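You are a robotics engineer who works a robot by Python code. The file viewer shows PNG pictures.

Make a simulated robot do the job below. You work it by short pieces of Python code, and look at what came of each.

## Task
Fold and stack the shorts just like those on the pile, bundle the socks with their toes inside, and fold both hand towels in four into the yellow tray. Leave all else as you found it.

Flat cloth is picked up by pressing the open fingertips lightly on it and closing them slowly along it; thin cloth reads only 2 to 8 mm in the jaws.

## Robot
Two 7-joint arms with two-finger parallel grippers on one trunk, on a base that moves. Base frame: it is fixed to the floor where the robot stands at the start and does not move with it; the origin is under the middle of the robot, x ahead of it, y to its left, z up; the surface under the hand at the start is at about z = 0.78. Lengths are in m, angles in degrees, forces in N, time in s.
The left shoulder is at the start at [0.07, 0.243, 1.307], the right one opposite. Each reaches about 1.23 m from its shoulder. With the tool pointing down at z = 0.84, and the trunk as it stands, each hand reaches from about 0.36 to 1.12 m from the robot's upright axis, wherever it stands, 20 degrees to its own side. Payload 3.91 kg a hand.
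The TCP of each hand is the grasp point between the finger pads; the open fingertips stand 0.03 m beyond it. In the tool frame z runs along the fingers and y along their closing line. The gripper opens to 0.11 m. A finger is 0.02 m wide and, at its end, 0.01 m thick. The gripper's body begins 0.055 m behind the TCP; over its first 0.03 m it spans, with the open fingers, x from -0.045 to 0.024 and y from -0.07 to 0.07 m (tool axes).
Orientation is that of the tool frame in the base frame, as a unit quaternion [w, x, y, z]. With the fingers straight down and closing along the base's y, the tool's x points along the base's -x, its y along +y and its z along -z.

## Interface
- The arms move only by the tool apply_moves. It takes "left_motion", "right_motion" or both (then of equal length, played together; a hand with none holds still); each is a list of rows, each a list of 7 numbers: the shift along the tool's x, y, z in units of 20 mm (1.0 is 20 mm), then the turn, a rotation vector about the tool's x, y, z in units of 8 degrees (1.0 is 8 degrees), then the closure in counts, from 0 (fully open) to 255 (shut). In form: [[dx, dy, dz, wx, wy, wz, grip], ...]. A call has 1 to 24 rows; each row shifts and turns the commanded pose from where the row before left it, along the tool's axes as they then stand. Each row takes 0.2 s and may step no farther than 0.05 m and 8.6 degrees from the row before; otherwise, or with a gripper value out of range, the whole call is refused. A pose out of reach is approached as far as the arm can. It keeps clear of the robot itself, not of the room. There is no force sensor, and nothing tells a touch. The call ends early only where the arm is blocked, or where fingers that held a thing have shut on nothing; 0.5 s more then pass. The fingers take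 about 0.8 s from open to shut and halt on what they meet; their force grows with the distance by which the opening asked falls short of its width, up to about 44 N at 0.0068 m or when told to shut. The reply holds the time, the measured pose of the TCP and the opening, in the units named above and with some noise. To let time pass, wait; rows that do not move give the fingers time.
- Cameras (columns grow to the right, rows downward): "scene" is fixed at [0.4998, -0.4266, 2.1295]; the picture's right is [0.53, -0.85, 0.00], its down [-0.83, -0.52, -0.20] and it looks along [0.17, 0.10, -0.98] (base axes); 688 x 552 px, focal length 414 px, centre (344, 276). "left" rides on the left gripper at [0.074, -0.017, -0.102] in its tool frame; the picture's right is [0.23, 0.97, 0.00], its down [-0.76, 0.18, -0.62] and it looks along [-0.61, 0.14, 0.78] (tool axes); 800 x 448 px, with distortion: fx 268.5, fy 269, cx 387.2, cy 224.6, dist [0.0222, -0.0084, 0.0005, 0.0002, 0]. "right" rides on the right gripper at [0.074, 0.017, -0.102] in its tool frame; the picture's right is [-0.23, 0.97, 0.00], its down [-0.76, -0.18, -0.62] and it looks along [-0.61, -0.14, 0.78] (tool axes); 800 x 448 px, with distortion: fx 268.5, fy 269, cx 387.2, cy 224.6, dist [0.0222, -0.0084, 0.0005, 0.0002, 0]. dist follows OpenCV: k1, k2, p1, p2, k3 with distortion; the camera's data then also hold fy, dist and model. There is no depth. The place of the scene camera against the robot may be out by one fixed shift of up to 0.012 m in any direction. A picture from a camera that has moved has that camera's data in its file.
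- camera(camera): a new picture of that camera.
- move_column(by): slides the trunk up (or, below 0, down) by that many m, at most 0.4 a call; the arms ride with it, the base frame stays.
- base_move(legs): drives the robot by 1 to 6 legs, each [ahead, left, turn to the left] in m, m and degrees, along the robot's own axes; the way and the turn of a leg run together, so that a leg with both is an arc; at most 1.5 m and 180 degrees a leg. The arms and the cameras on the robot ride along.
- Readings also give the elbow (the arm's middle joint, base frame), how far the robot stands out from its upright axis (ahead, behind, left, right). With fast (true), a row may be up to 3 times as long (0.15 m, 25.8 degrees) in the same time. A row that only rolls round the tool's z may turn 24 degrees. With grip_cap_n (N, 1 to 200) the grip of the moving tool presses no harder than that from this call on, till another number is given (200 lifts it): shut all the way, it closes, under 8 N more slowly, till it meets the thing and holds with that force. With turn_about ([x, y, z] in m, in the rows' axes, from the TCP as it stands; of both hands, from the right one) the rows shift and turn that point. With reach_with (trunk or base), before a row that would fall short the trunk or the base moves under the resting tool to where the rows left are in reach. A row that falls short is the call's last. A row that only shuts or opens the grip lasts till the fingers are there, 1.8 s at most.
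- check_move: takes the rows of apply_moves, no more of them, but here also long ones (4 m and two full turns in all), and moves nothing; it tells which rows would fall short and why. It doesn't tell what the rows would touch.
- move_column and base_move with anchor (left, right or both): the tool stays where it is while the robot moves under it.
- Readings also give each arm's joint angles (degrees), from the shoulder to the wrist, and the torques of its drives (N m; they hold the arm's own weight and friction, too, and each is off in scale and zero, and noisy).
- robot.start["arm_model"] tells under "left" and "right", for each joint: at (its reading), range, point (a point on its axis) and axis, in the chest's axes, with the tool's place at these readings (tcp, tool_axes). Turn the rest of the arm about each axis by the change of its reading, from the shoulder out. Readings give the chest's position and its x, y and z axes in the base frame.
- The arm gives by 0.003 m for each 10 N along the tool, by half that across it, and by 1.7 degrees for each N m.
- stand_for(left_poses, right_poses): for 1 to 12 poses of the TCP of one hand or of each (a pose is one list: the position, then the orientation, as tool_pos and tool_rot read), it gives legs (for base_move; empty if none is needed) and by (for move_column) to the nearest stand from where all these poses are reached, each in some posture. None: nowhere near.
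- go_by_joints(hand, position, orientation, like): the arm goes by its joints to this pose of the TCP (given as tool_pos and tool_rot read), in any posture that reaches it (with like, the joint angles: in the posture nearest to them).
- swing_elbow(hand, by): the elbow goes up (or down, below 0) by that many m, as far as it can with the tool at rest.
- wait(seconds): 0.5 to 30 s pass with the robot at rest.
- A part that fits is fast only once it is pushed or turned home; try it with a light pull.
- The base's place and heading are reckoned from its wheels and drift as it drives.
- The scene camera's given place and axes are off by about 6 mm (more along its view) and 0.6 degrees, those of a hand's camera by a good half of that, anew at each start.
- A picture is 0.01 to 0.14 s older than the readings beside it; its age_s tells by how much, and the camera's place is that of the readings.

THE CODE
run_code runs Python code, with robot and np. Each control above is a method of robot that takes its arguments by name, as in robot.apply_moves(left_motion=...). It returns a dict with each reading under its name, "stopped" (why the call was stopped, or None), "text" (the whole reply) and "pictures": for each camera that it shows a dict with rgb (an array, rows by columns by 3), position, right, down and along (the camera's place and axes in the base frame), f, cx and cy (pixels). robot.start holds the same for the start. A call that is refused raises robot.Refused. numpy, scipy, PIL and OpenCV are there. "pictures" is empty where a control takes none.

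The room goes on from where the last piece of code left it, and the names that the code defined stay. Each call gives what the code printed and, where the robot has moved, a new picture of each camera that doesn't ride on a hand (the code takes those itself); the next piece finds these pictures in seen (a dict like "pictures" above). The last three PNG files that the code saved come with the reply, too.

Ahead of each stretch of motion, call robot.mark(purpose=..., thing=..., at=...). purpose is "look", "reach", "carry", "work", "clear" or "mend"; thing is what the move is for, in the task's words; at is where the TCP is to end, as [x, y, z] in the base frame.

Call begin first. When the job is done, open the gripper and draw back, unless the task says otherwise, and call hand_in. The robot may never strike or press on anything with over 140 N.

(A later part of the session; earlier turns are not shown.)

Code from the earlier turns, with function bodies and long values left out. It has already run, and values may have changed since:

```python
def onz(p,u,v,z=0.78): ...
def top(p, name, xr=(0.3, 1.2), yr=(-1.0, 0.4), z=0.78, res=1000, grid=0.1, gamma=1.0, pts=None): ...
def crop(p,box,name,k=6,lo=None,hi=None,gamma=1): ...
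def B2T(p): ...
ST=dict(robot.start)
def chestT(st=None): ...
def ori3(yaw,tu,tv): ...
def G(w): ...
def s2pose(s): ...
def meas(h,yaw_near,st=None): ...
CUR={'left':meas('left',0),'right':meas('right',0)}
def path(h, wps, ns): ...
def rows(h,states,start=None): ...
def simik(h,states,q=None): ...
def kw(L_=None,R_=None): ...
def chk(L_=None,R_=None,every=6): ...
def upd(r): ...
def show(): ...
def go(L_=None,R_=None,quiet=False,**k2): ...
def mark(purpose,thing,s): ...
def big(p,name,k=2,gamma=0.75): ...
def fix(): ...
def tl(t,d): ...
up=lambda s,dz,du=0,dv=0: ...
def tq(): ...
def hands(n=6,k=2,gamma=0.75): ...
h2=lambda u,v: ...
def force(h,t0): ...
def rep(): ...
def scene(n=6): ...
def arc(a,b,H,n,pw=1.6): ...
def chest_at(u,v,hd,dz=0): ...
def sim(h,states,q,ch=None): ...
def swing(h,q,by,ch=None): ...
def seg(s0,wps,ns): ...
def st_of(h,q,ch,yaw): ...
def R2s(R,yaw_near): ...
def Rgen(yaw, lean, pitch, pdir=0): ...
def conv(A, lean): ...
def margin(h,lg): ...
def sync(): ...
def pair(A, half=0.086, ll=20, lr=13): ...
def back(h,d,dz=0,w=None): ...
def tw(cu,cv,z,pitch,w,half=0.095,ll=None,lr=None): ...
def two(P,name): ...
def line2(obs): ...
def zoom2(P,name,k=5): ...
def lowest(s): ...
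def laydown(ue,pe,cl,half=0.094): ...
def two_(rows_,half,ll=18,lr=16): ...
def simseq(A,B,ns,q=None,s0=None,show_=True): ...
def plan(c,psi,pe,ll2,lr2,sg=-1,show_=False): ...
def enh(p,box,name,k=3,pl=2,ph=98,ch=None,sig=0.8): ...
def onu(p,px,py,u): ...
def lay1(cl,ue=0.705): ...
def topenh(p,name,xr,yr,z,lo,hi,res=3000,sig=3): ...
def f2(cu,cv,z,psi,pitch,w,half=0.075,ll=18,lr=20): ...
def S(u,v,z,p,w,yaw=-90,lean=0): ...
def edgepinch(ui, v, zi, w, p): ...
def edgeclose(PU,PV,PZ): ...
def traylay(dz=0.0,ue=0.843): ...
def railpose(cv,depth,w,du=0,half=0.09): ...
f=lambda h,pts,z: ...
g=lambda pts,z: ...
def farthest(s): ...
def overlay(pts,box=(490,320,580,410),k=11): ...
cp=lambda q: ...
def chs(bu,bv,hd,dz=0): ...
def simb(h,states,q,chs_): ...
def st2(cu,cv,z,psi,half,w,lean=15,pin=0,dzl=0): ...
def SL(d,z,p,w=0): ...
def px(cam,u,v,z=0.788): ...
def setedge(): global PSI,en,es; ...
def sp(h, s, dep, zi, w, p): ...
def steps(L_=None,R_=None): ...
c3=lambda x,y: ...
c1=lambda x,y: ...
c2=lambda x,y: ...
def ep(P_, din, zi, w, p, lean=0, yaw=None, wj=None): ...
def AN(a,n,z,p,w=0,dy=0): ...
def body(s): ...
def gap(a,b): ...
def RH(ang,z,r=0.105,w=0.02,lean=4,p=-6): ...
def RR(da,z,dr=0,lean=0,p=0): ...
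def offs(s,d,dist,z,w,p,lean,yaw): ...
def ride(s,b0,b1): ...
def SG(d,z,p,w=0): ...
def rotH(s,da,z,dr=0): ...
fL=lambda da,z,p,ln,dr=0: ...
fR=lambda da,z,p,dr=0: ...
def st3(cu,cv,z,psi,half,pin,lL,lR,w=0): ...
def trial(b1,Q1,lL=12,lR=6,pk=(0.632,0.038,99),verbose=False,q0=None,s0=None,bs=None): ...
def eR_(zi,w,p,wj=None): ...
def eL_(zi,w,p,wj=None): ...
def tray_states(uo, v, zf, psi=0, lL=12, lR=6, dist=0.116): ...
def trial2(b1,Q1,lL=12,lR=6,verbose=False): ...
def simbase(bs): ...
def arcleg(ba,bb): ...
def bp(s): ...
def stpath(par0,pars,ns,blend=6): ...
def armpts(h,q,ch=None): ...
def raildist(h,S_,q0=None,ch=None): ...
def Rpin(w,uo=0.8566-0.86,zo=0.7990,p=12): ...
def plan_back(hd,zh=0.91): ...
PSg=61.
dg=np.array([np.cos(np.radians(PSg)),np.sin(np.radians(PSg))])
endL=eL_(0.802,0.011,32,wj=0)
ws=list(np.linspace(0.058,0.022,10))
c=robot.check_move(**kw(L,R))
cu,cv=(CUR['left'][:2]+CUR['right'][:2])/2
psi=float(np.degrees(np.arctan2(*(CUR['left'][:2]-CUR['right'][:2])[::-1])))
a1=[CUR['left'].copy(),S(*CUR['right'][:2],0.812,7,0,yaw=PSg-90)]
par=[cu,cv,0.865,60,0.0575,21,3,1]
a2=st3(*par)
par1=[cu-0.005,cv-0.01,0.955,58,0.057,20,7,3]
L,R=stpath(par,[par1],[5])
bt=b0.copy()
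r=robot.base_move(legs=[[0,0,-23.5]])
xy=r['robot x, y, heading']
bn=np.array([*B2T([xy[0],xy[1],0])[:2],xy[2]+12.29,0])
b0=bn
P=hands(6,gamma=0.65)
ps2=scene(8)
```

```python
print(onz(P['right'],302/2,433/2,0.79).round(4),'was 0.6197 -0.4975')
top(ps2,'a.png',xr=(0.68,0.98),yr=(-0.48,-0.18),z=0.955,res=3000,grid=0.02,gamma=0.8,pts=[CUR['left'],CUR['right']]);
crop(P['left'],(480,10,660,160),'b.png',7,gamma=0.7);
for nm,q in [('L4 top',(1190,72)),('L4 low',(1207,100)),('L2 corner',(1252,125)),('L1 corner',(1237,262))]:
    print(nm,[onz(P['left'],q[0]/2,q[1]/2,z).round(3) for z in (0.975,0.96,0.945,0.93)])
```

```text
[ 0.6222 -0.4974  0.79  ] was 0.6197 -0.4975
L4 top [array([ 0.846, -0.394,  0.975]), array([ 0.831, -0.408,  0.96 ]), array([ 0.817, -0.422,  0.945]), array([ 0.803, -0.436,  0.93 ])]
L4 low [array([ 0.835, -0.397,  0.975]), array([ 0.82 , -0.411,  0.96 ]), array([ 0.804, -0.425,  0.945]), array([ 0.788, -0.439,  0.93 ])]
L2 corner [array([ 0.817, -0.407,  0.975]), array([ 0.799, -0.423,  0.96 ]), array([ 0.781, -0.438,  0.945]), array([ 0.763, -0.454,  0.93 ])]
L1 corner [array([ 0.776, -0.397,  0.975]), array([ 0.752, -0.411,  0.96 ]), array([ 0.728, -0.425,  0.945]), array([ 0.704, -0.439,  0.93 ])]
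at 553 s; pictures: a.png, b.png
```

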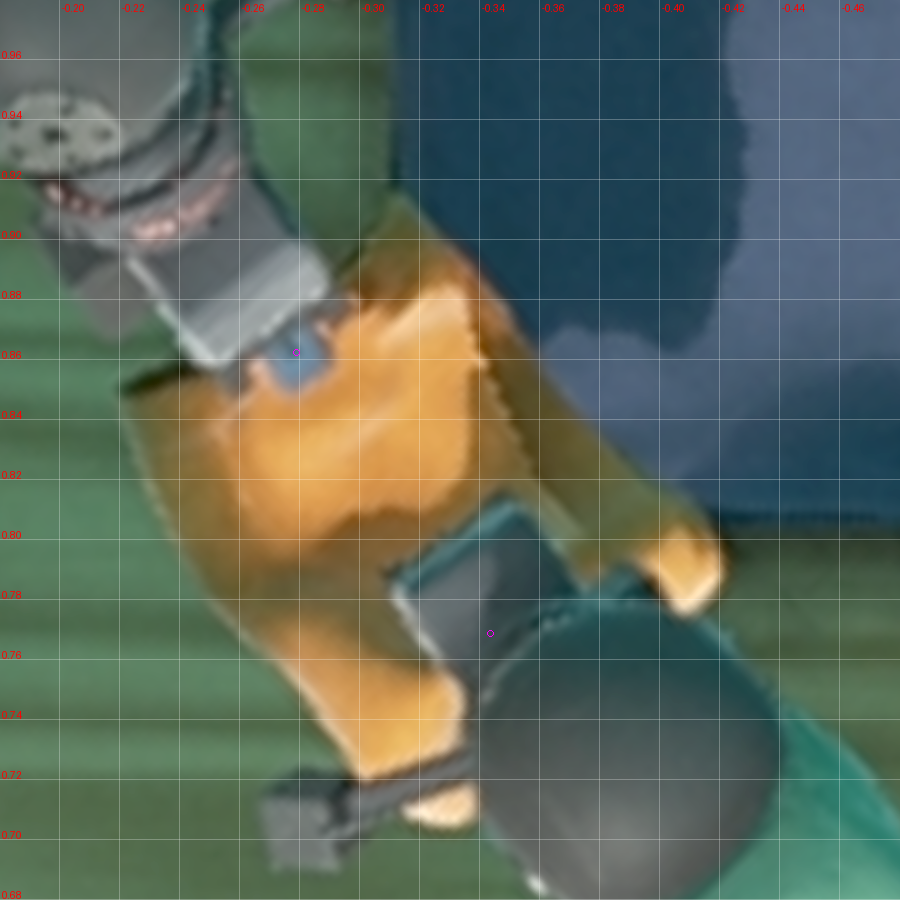

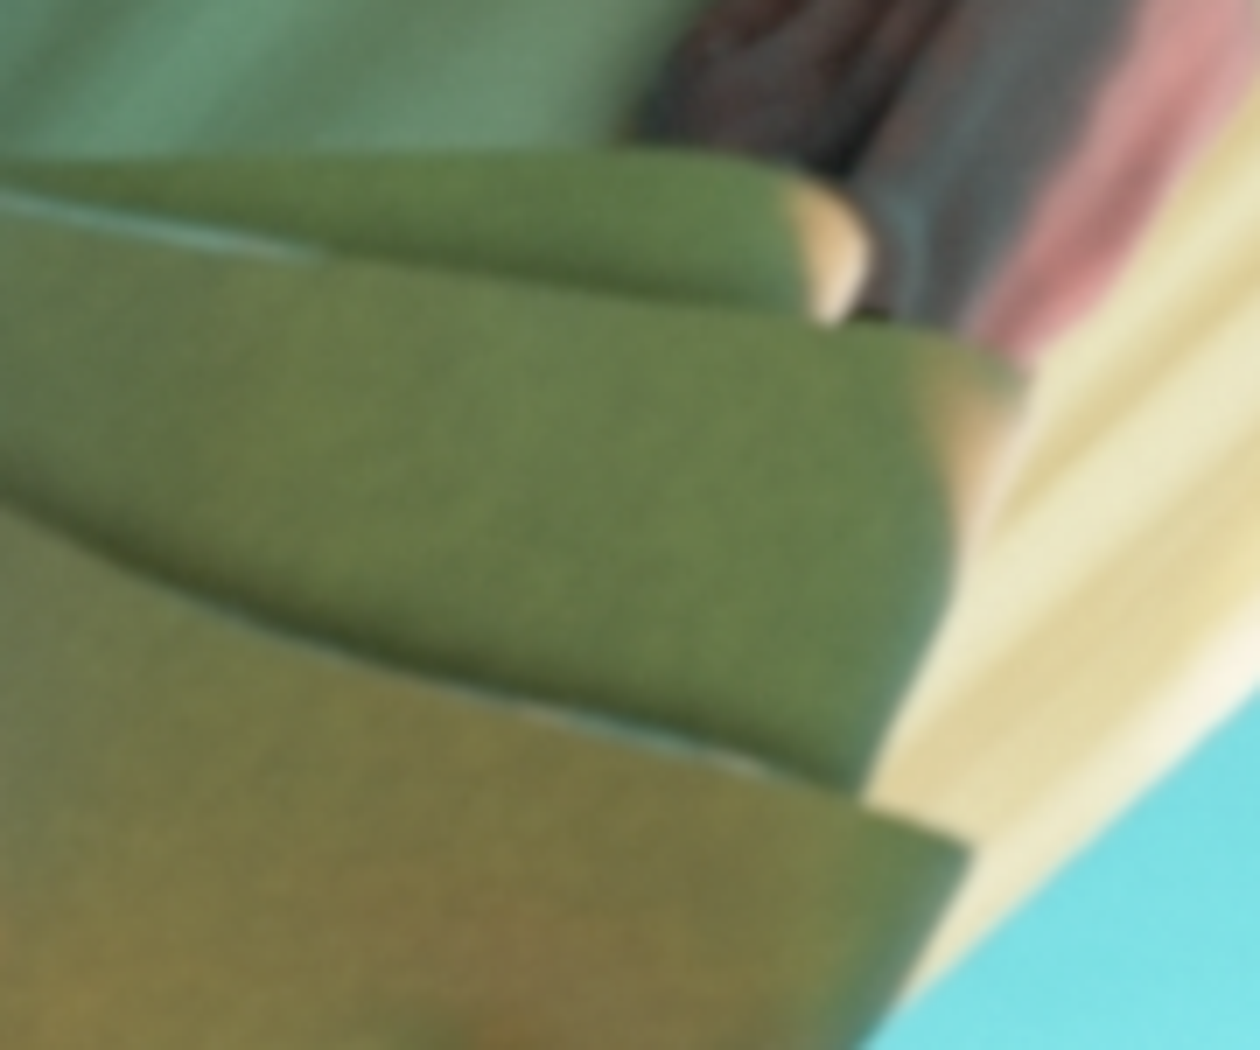

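```python
cur=np.array([*(CUR['left'][:2]+CUR['right'][:2])/2,0.955,float(np.degrees(np.arctan2(*(CUR['left'][:2]-CUR['right'][:2])[::-1]))),0.057,20,7,3]);print(cur)
L,R=stpath(cur,[[0.89,-0.61,0.962,10,0.057,18,12,6],[0.911,-0.734,0.925,0,0.057,17.5,12,6],[0.908,-0.734,0.865,0,0.057,17.5,12,6]],[10,7,6])
k=np.clip((np.arange(len(L))-15)/7,0,1)
L[:,2]+=0.008*k;R[:,2]-=0.012*k;L[:,0]-=0.001*k;L[:,4]-=2*k;R[:,4]-=3*k
steps(L,R)
for h,S_ in(('left',L),('right',R)): print(h,margin(h,sim(h,S_,ST[h+'_joint angles'])))
print(min(gap(a,b) for a,b in zip(L,R)),max(body(a)[:,0].max() for a in L),raildist('left',L)[:,:3].min(0),L[-1].round(3),R[-1].round(3),np.linalg.norm(L[:,:3]-R[:,:3],axis=1).round(3))
c=robot.check_move(**kw(L,R));print(c['text'][:300])
if 'every row' in c['text']:
    mark('carry','orange hand towel',R[-1])
    r=go(L,R);t0={h:np.array(ST[h+'_joint torques']) for h in CUR}
    P=hands(4,gamma=0.7)
```

```text
[ 0.8157 -0.3111  0.955  34.6     0.057  20.      7.      3.    ]
left_motion 23 max step 0.041 m 3.1 deg
right_motion 23 max step 0.034 m 3.1 deg
left margin [ 88.  50.  52.  29.  80.  39. 145.] elbow zmin 1.18 vmin -0.24 err 0.000 maxdq 5
right margin [87. 25. 51. 47. 58. 49. 84.] elbow zmin 1.18 vmin -0.71 err 0.000 maxdq 3
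0.03129150135416812 1.0937505102567497 [0.1372 0.1414 0.1753] [  0.964  -0.734   0.873  88.146 -19.625 -11.622   0.   ] [  0.851  -0.734   0.853 -89.076  14.531  -5.812   0.   ] [0.114 0.114 0.114 0.114 0.114 0.114 0.114 0.114 0.114 0.114 0.114 0.114 0.114 0.114 0.114 0.114 0.114 0.114 0.114 0.114 0.114 0.114 0.115]
every row is in reach
left tip [  0.9636  -0.7353   0.8715  88.2061 -19.2507 -11.578    0.0081] err mm [-0.4 -1.3 -1.5] elbow [ 0.84 -0.23  1.19] q [ 77.  30. -89.  48. -73.  74. -25.]
right tip [  0.853   -0.7352   0.8554 -88.8709  14.9629  -6.1129   0.0137] err mm [ 2.  -1.2  2.4] elbow [ 0.3  -0.69  1.19] q [  78.    3.  -96.   58. -105.   63.  -86.]
at 560 s; pictures: scene, a.png, b.png
```

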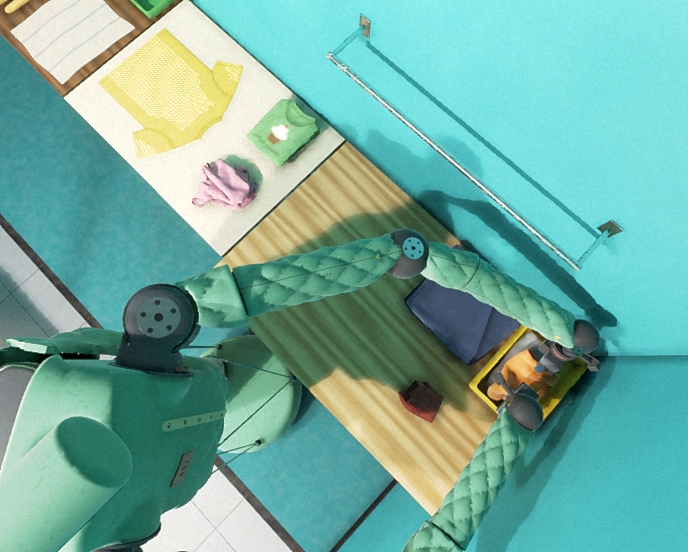

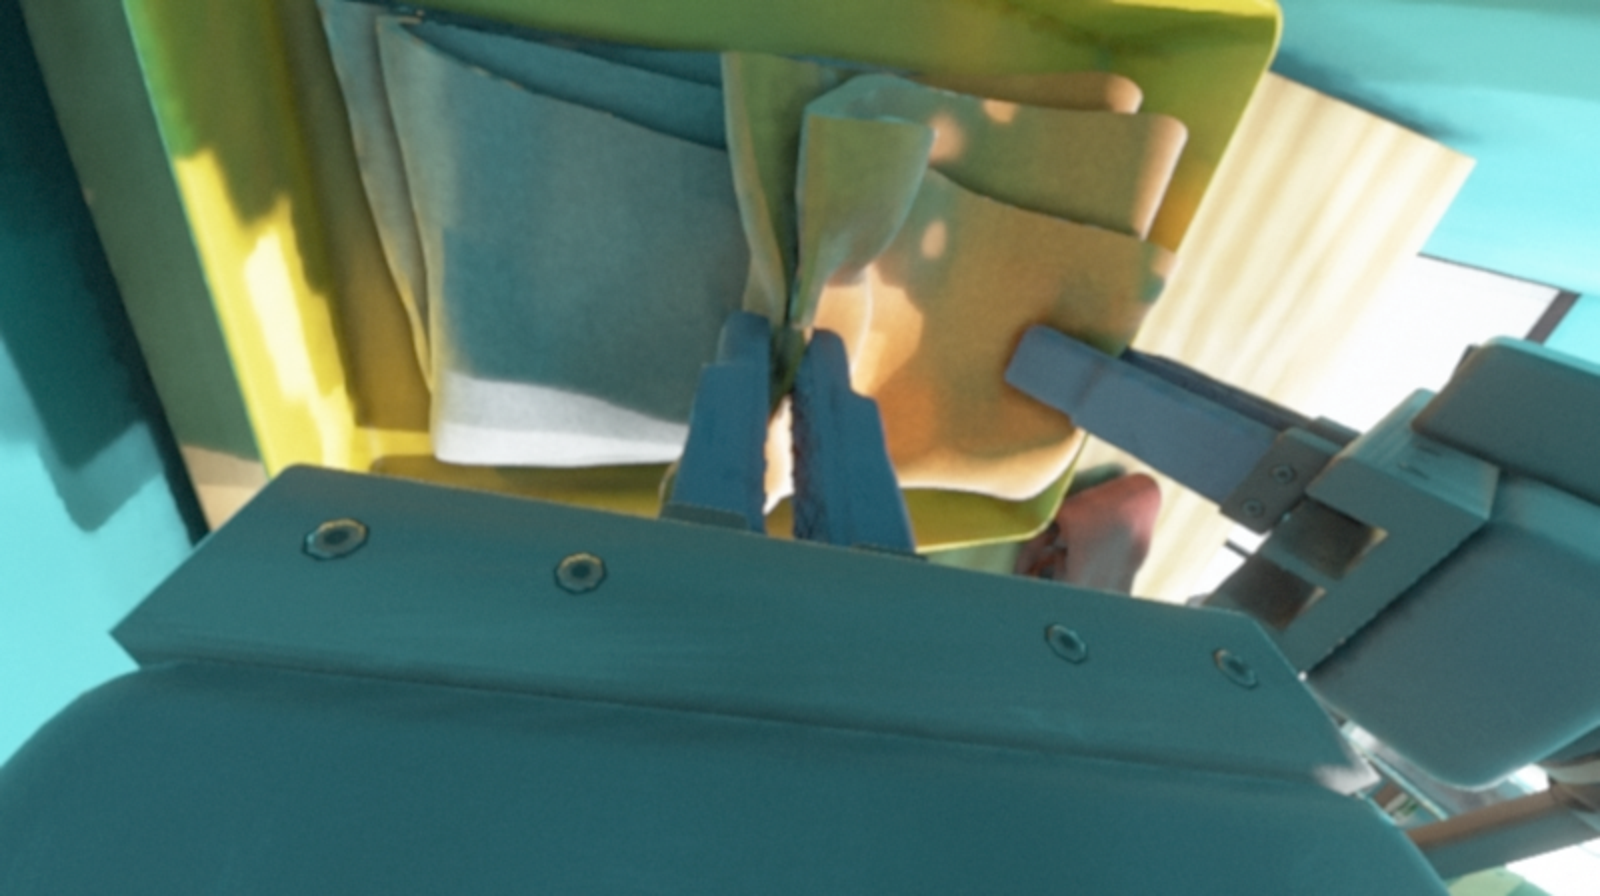

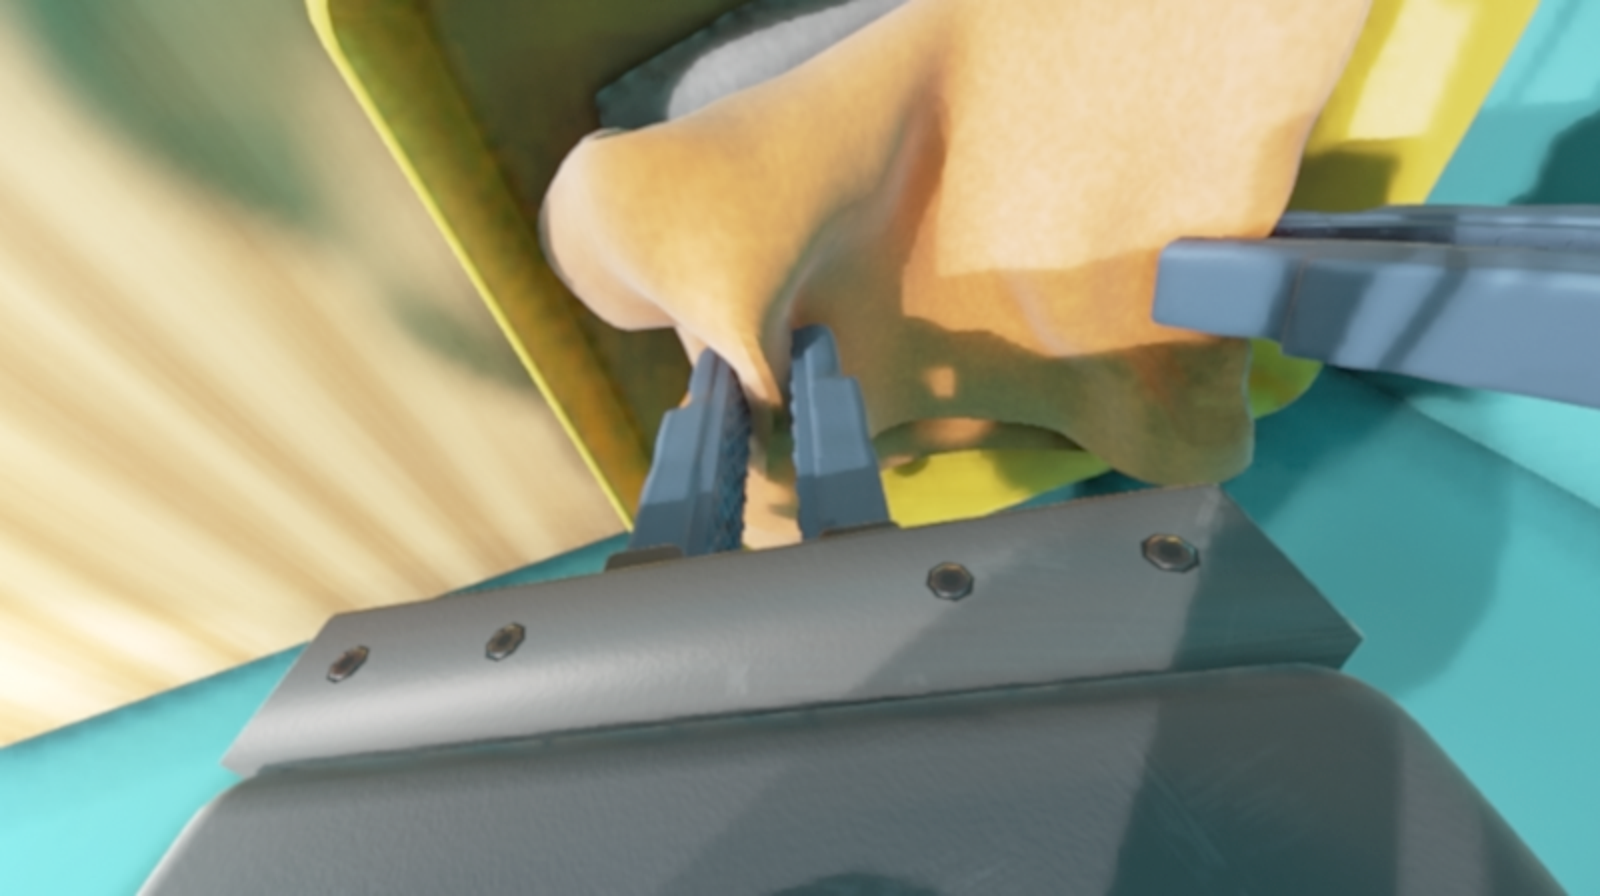

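```python
Ls,Rs=tray_states(0.86,-0.733,0.787)
L=path('left',[Ls(0.106,0.858,20),Ls(0.1115,0.843,20)],[2,5]);R=path('right',[Rs(-0.007,0.838,14),Rs(0.0,0.815,13)],[2,5])
print(np.linalg.norm(L[:,:3]-R[:,:3],axis=1).round(3),[round(gap(a,b),3) for a,b in zip(L,R)],max(body(a)[:,0].max() for a in L),lowest(R[-1]))
mark('carry','orange hand towel',R[-1])
r=go(L,R,quiet=True);rep()
P=hands(4,gamma=0.7)
```

```text
[0.115 0.115 0.115 0.115 0.115 0.115 0.115] [np.float64(0.034), np.float64(0.033), np.float64(0.033), np.float64(0.033), np.float64(0.033), np.float64(0.033), np.float64(0.033)] 1.102933927739711 (np.float64(0.8792), np.float64(0.8117))
left cmd z 0.8430 meas z 0.8416 err [-0.7 -0.9 -1.4] F [ 0.6 -1.5 -1.3] w 0.0081
right cmd z 0.8150 meas z 0.8196 err [ 1.6 -1.2  4.6] F [-4.7  0.1  7.5] w 0.0137
at 562 s; pictures: scene, a.png, b.png
```

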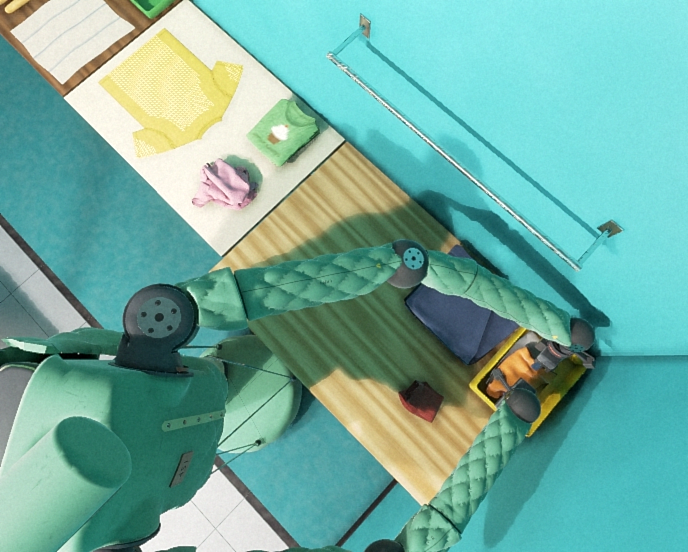

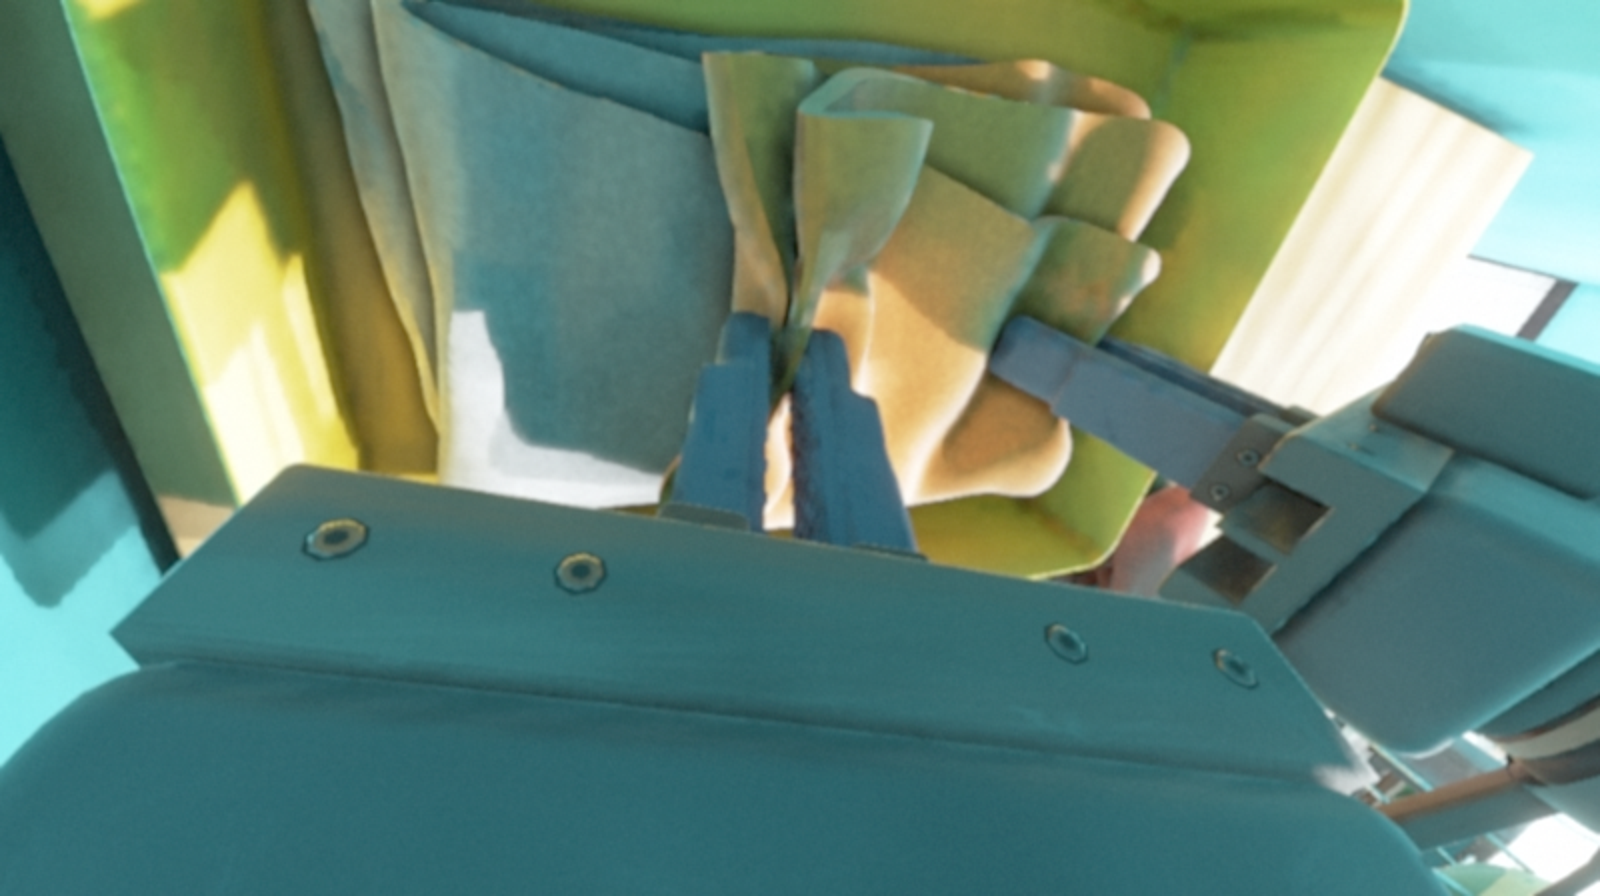

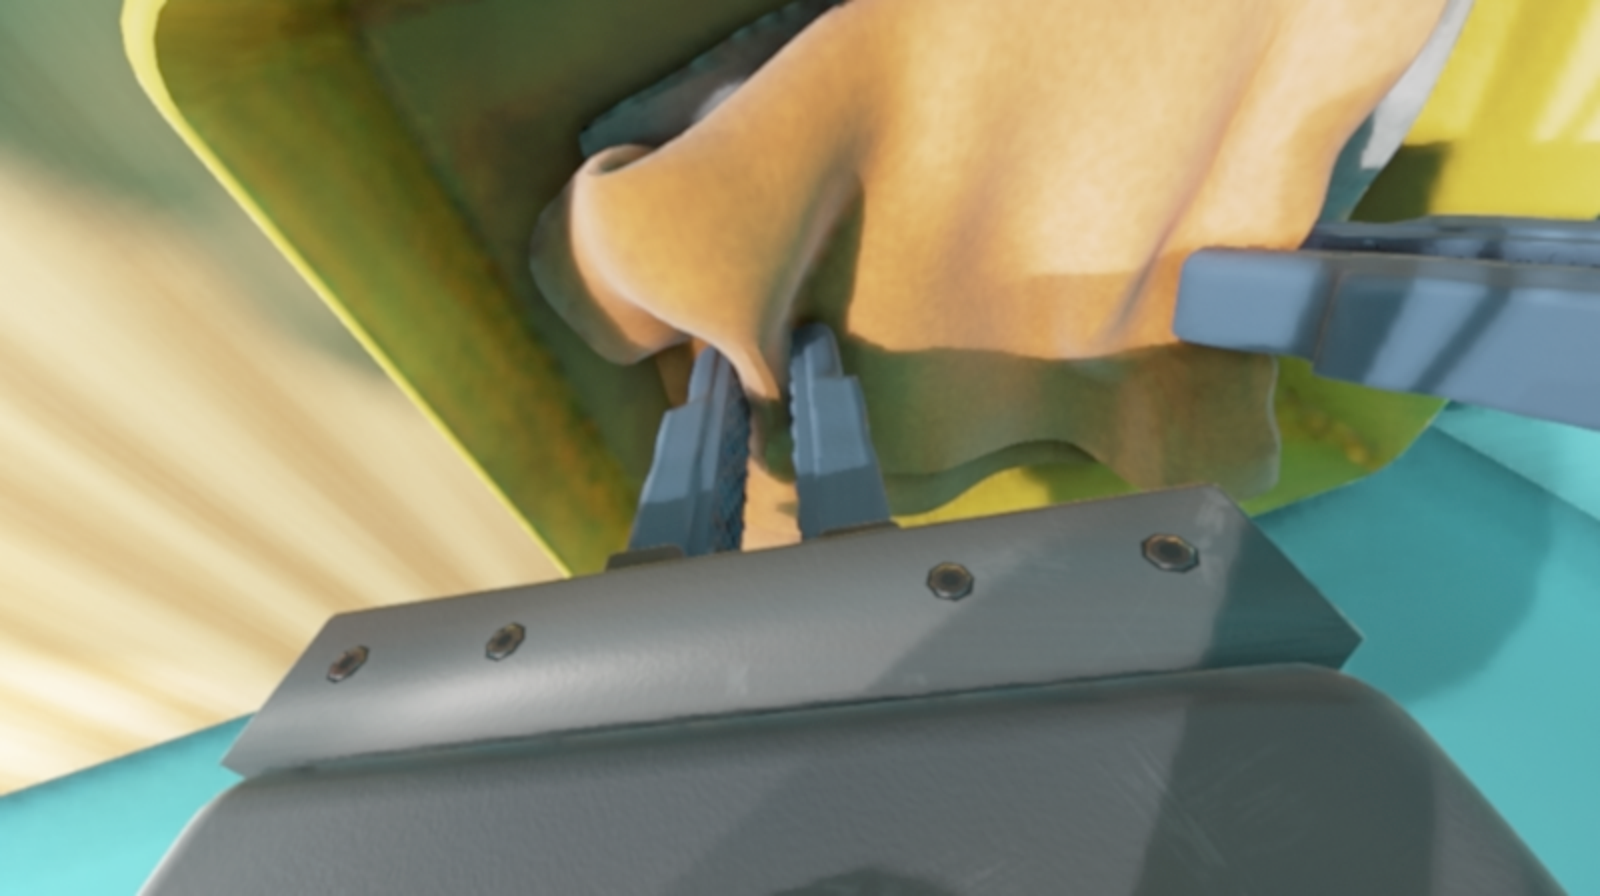

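```python
ws=[0.015,0.021,0.028,0.035,0.042,0.049,0.055,0.06,0.06,0.06,0.06,0.06]
zo=[0.8135,0.8125,0.811,0.810]+[0.809]*8
du=[0.1115,0.112,0.116,0.122,0.129,0.136,0.143,0.149,0.154,0.158,0.161,0.162]
R=[Rpin(w,uo=-0.0067,zo=z,p=13) for w,z in zip(ws,zo)]
L=[Ls(d,z,p) for d,z,p in zip(du,np.linspace(0.844,0.84,12),np.linspace(20,8.5,12))]
steps(L,R);print([round(gap(a,b),3) for a,b in zip(L,R)],max(body(a)[:,0].max() for a in L),lowest(L[-1]),lowest(R[-1]))
c=robot.check_move(**kw(L,R));print(c['text'][:300])
if 'every row' in c['text'] and min(gap(a,b) for a,b in zip(L,R))>0.019:
    mark('work','orange hand towel, draw flat in the tray',L[-1])
    r=go(L,R,quiet=True);rep()
    P=hands(4,gamma=0.7)
```

```text
left_motion 12 max step 0.006 m 1.0 deg
right_motion 12 max step 0.003 m 0.0 deg
[np.float64(0.032), np.float64(0.028), np.float64(0.026), np.float64(0.027), np.float64(0.029), np.float64(0.03), np.float64(0.031), np.float64(0.032), np.float64(0.035), np.float64(0.037), np.float64(0.038), np.float64(0.037)] 1.1122968640551663 (np.float64(0.9028), np.float64(0.8365)) (np.float64(0.8799), np.float64(0.8058))
every row is in reach
left cmd z 0.8400 meas z 0.8391 err [ 0.7 -0.7 -0.9] F [-1.9  0.6 -0.4] w 0.0081
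right cmd z 0.8157 meas z 0.8184 err [ 1.3 -1.1  2.7] F [-5.6  1.2  4.6] w 0.0599
at 565 s; pictures: scene, a.png, b.png
```

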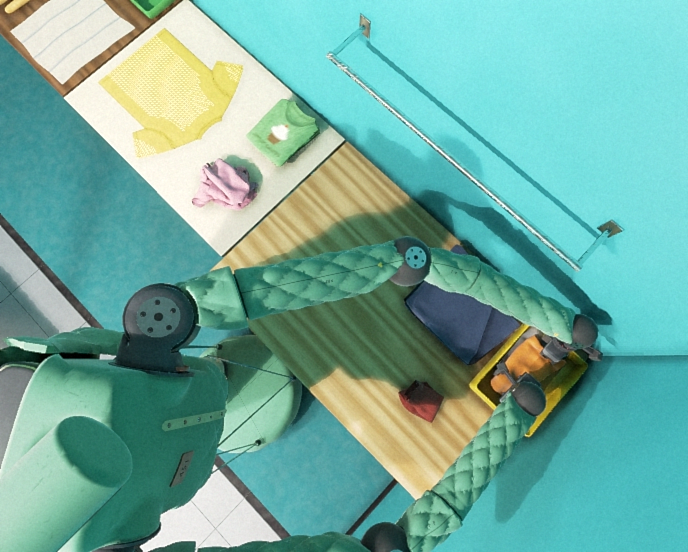

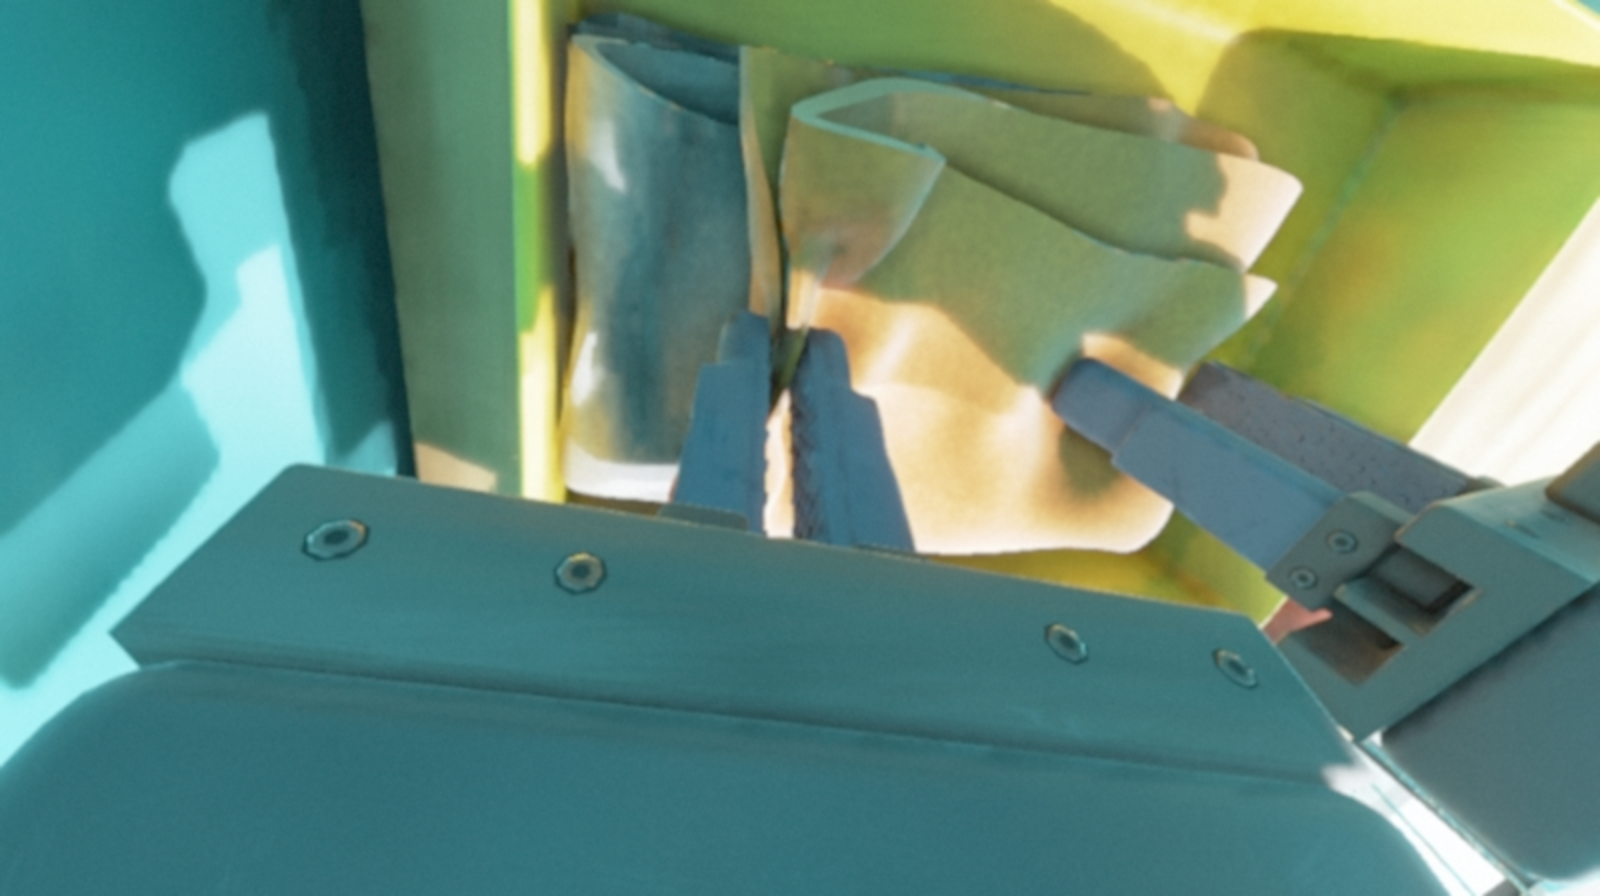

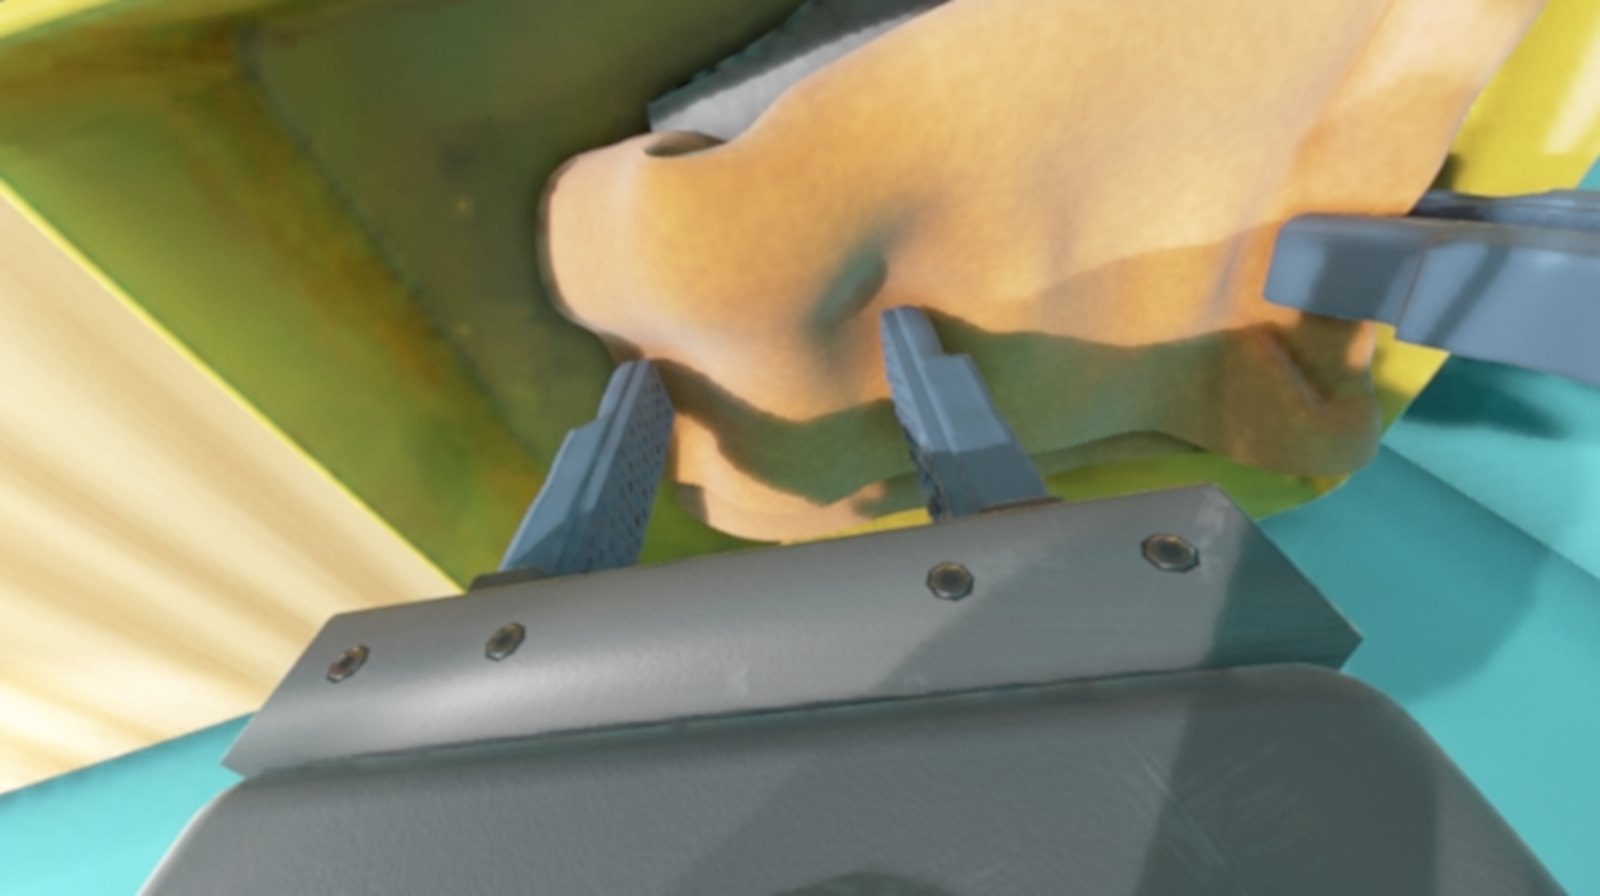

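```python
P=hands(8,gamma=0.7)
print('grey tube corner now',onz(P['right'],650/2,105/2,0.795).round(3))
print('near rim',onz(P['right'],0/2,183/2,0.86).round(3),onz(P['right'],460/2,585/2,0.86).round(3),'far rim',onz(P['left'],515/2,100/2,0.86).round(3),onz(P['left'],522/2,480/2,0.86).round(3))
top(P['left'],'a.png',xr=(0.78,1.12),yr=(-0.87,-0.62),z=0.815,res=3000,grid=0.02,gamma=0.7);
crop(P['left'],(230,0,420,270),'b.png',5,gamma=0.7);
ps2=scene(8);top(ps2,'c.png',xr=(0.78,1.12),yr=(-0.87,-0.62),z=0.81,res=3000,grid=0.02,gamma=0.7);
```

```text
grey tube corner now [ 0.873 -0.672  0.795]
near rim [ 0.801 -0.65   0.86 ] [ 0.801 -0.735  0.86 ] far rim [ 1.084 -0.783  0.86 ] [ 1.084 -0.705  0.86 ]
at 565 s; pictures: a.png, b.png, c.png
```

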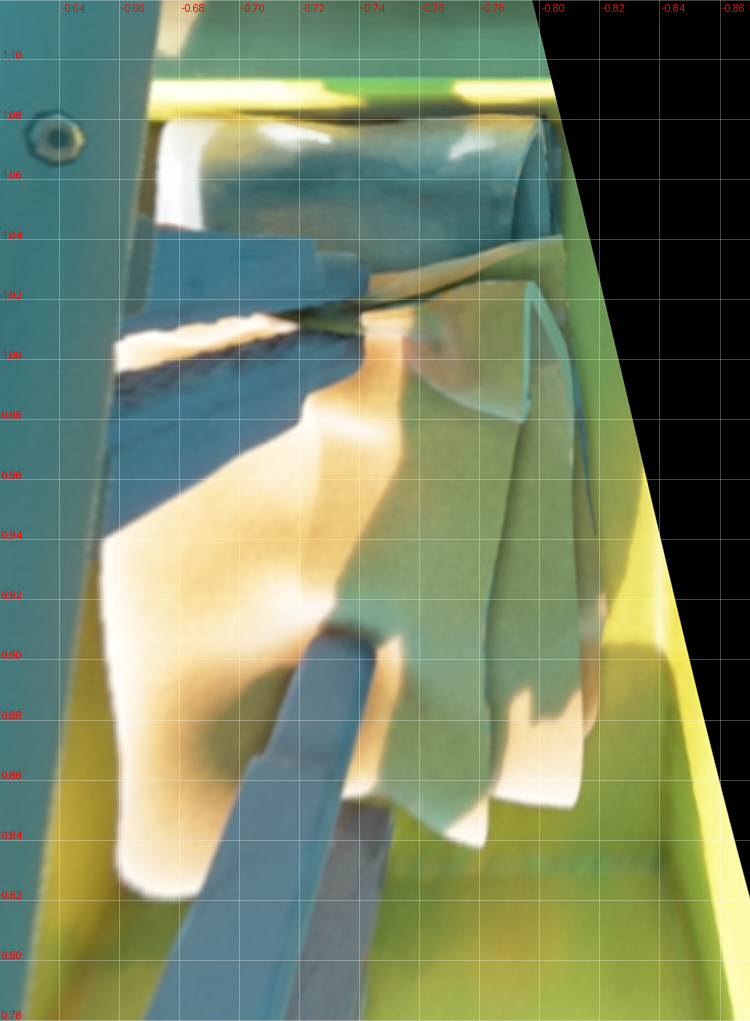

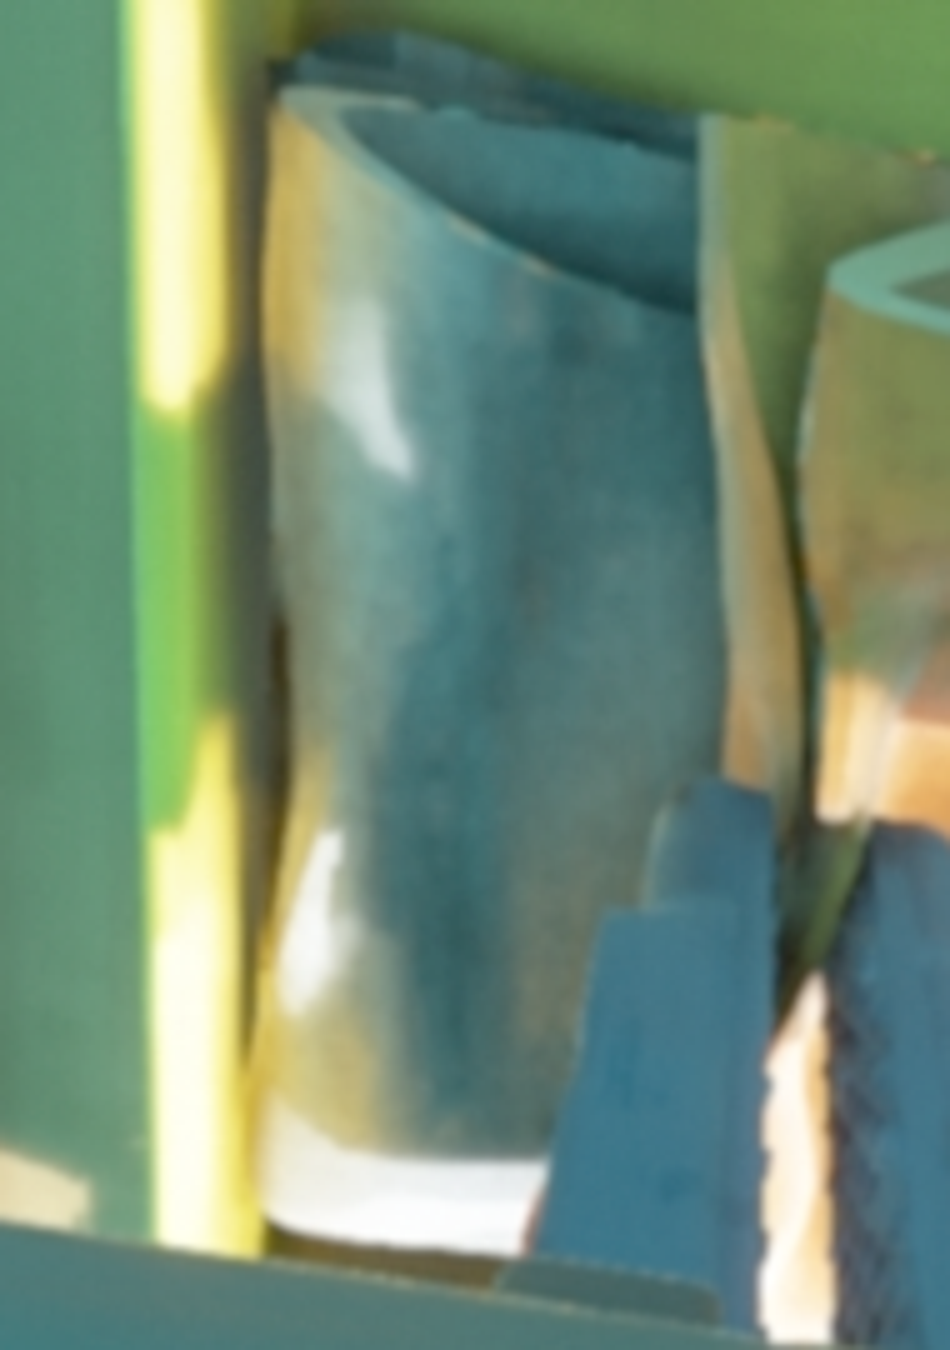

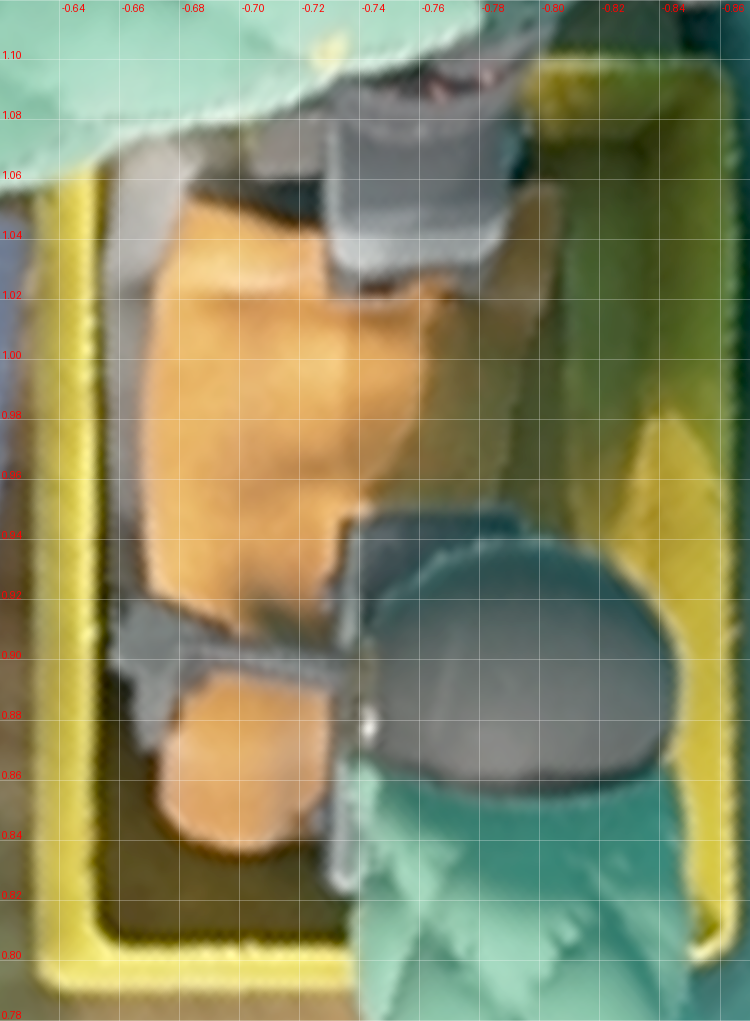

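```python
L=[Ls(0.1625,0.835,6.5),Ls(0.163,0.830,4.5)]+[Ls(0.163+(w-0.008)/2,0.830,4,w) for w in (0.015,0.022,0.028,0.028)]+[Ls(0.173,z,p,0.028) for z,p in ((0.837,4),(0.85,4),(0.868,4.5),(0.888,5),(0.905,5.5))]
R0_=CUR['right'].copy();R=[R0_]*6+list(seg(R0_,[Rpin(0.06,uo=-0.008,zo=0.822,p=13),Rpin(0.06,uo=0.0,zo=0.858,p=11)],[2,3]))
L=np.array(L);R=np.array(R);steps(L,R);print([round(gap(a,b),3) for a,b in zip(L,R)],max(body(a)[:,0].max() for a in L))
mark('clear','orange hand towel',L[-1])
r=go(L,R)
P=hands(6,gamma=0.7)
```

```text
left_motion 11 max step 0.020 m 2.0 deg
right_motion 11 max step 0.015 m 1.0 deg
[np.float64(0.033), np.float64(0.029), np.float64(0.031), np.float64(0.035), np.float64(0.038), np.float64(0.038), np.float64(0.039), np.float64(0.04), np.float64(0.042), np.float64(0.04), np.float64(0.035)] 1.1151376817133316
left tip [  1.0334  -0.7337   0.9047  89.1234  -5.1978 -11.777    0.028 ] err mm [ 0.4 -0.7 -0.3] elbow [ 0.85 -0.23  1.23] q [ 82.  31. -95.  48. -80.  69. -22.]
right tip [  0.8909  -0.7338   0.8659 -89.1482  11.1355  -5.9165   0.0599] err mm [ 1.5 -0.8  2.2] elbow [ 0.35 -0.64  1.19] q [  78.   -5.  -96.   46. -102.   67.  -92.]
at 568 s; pictures: scene, a.png, b.png
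```

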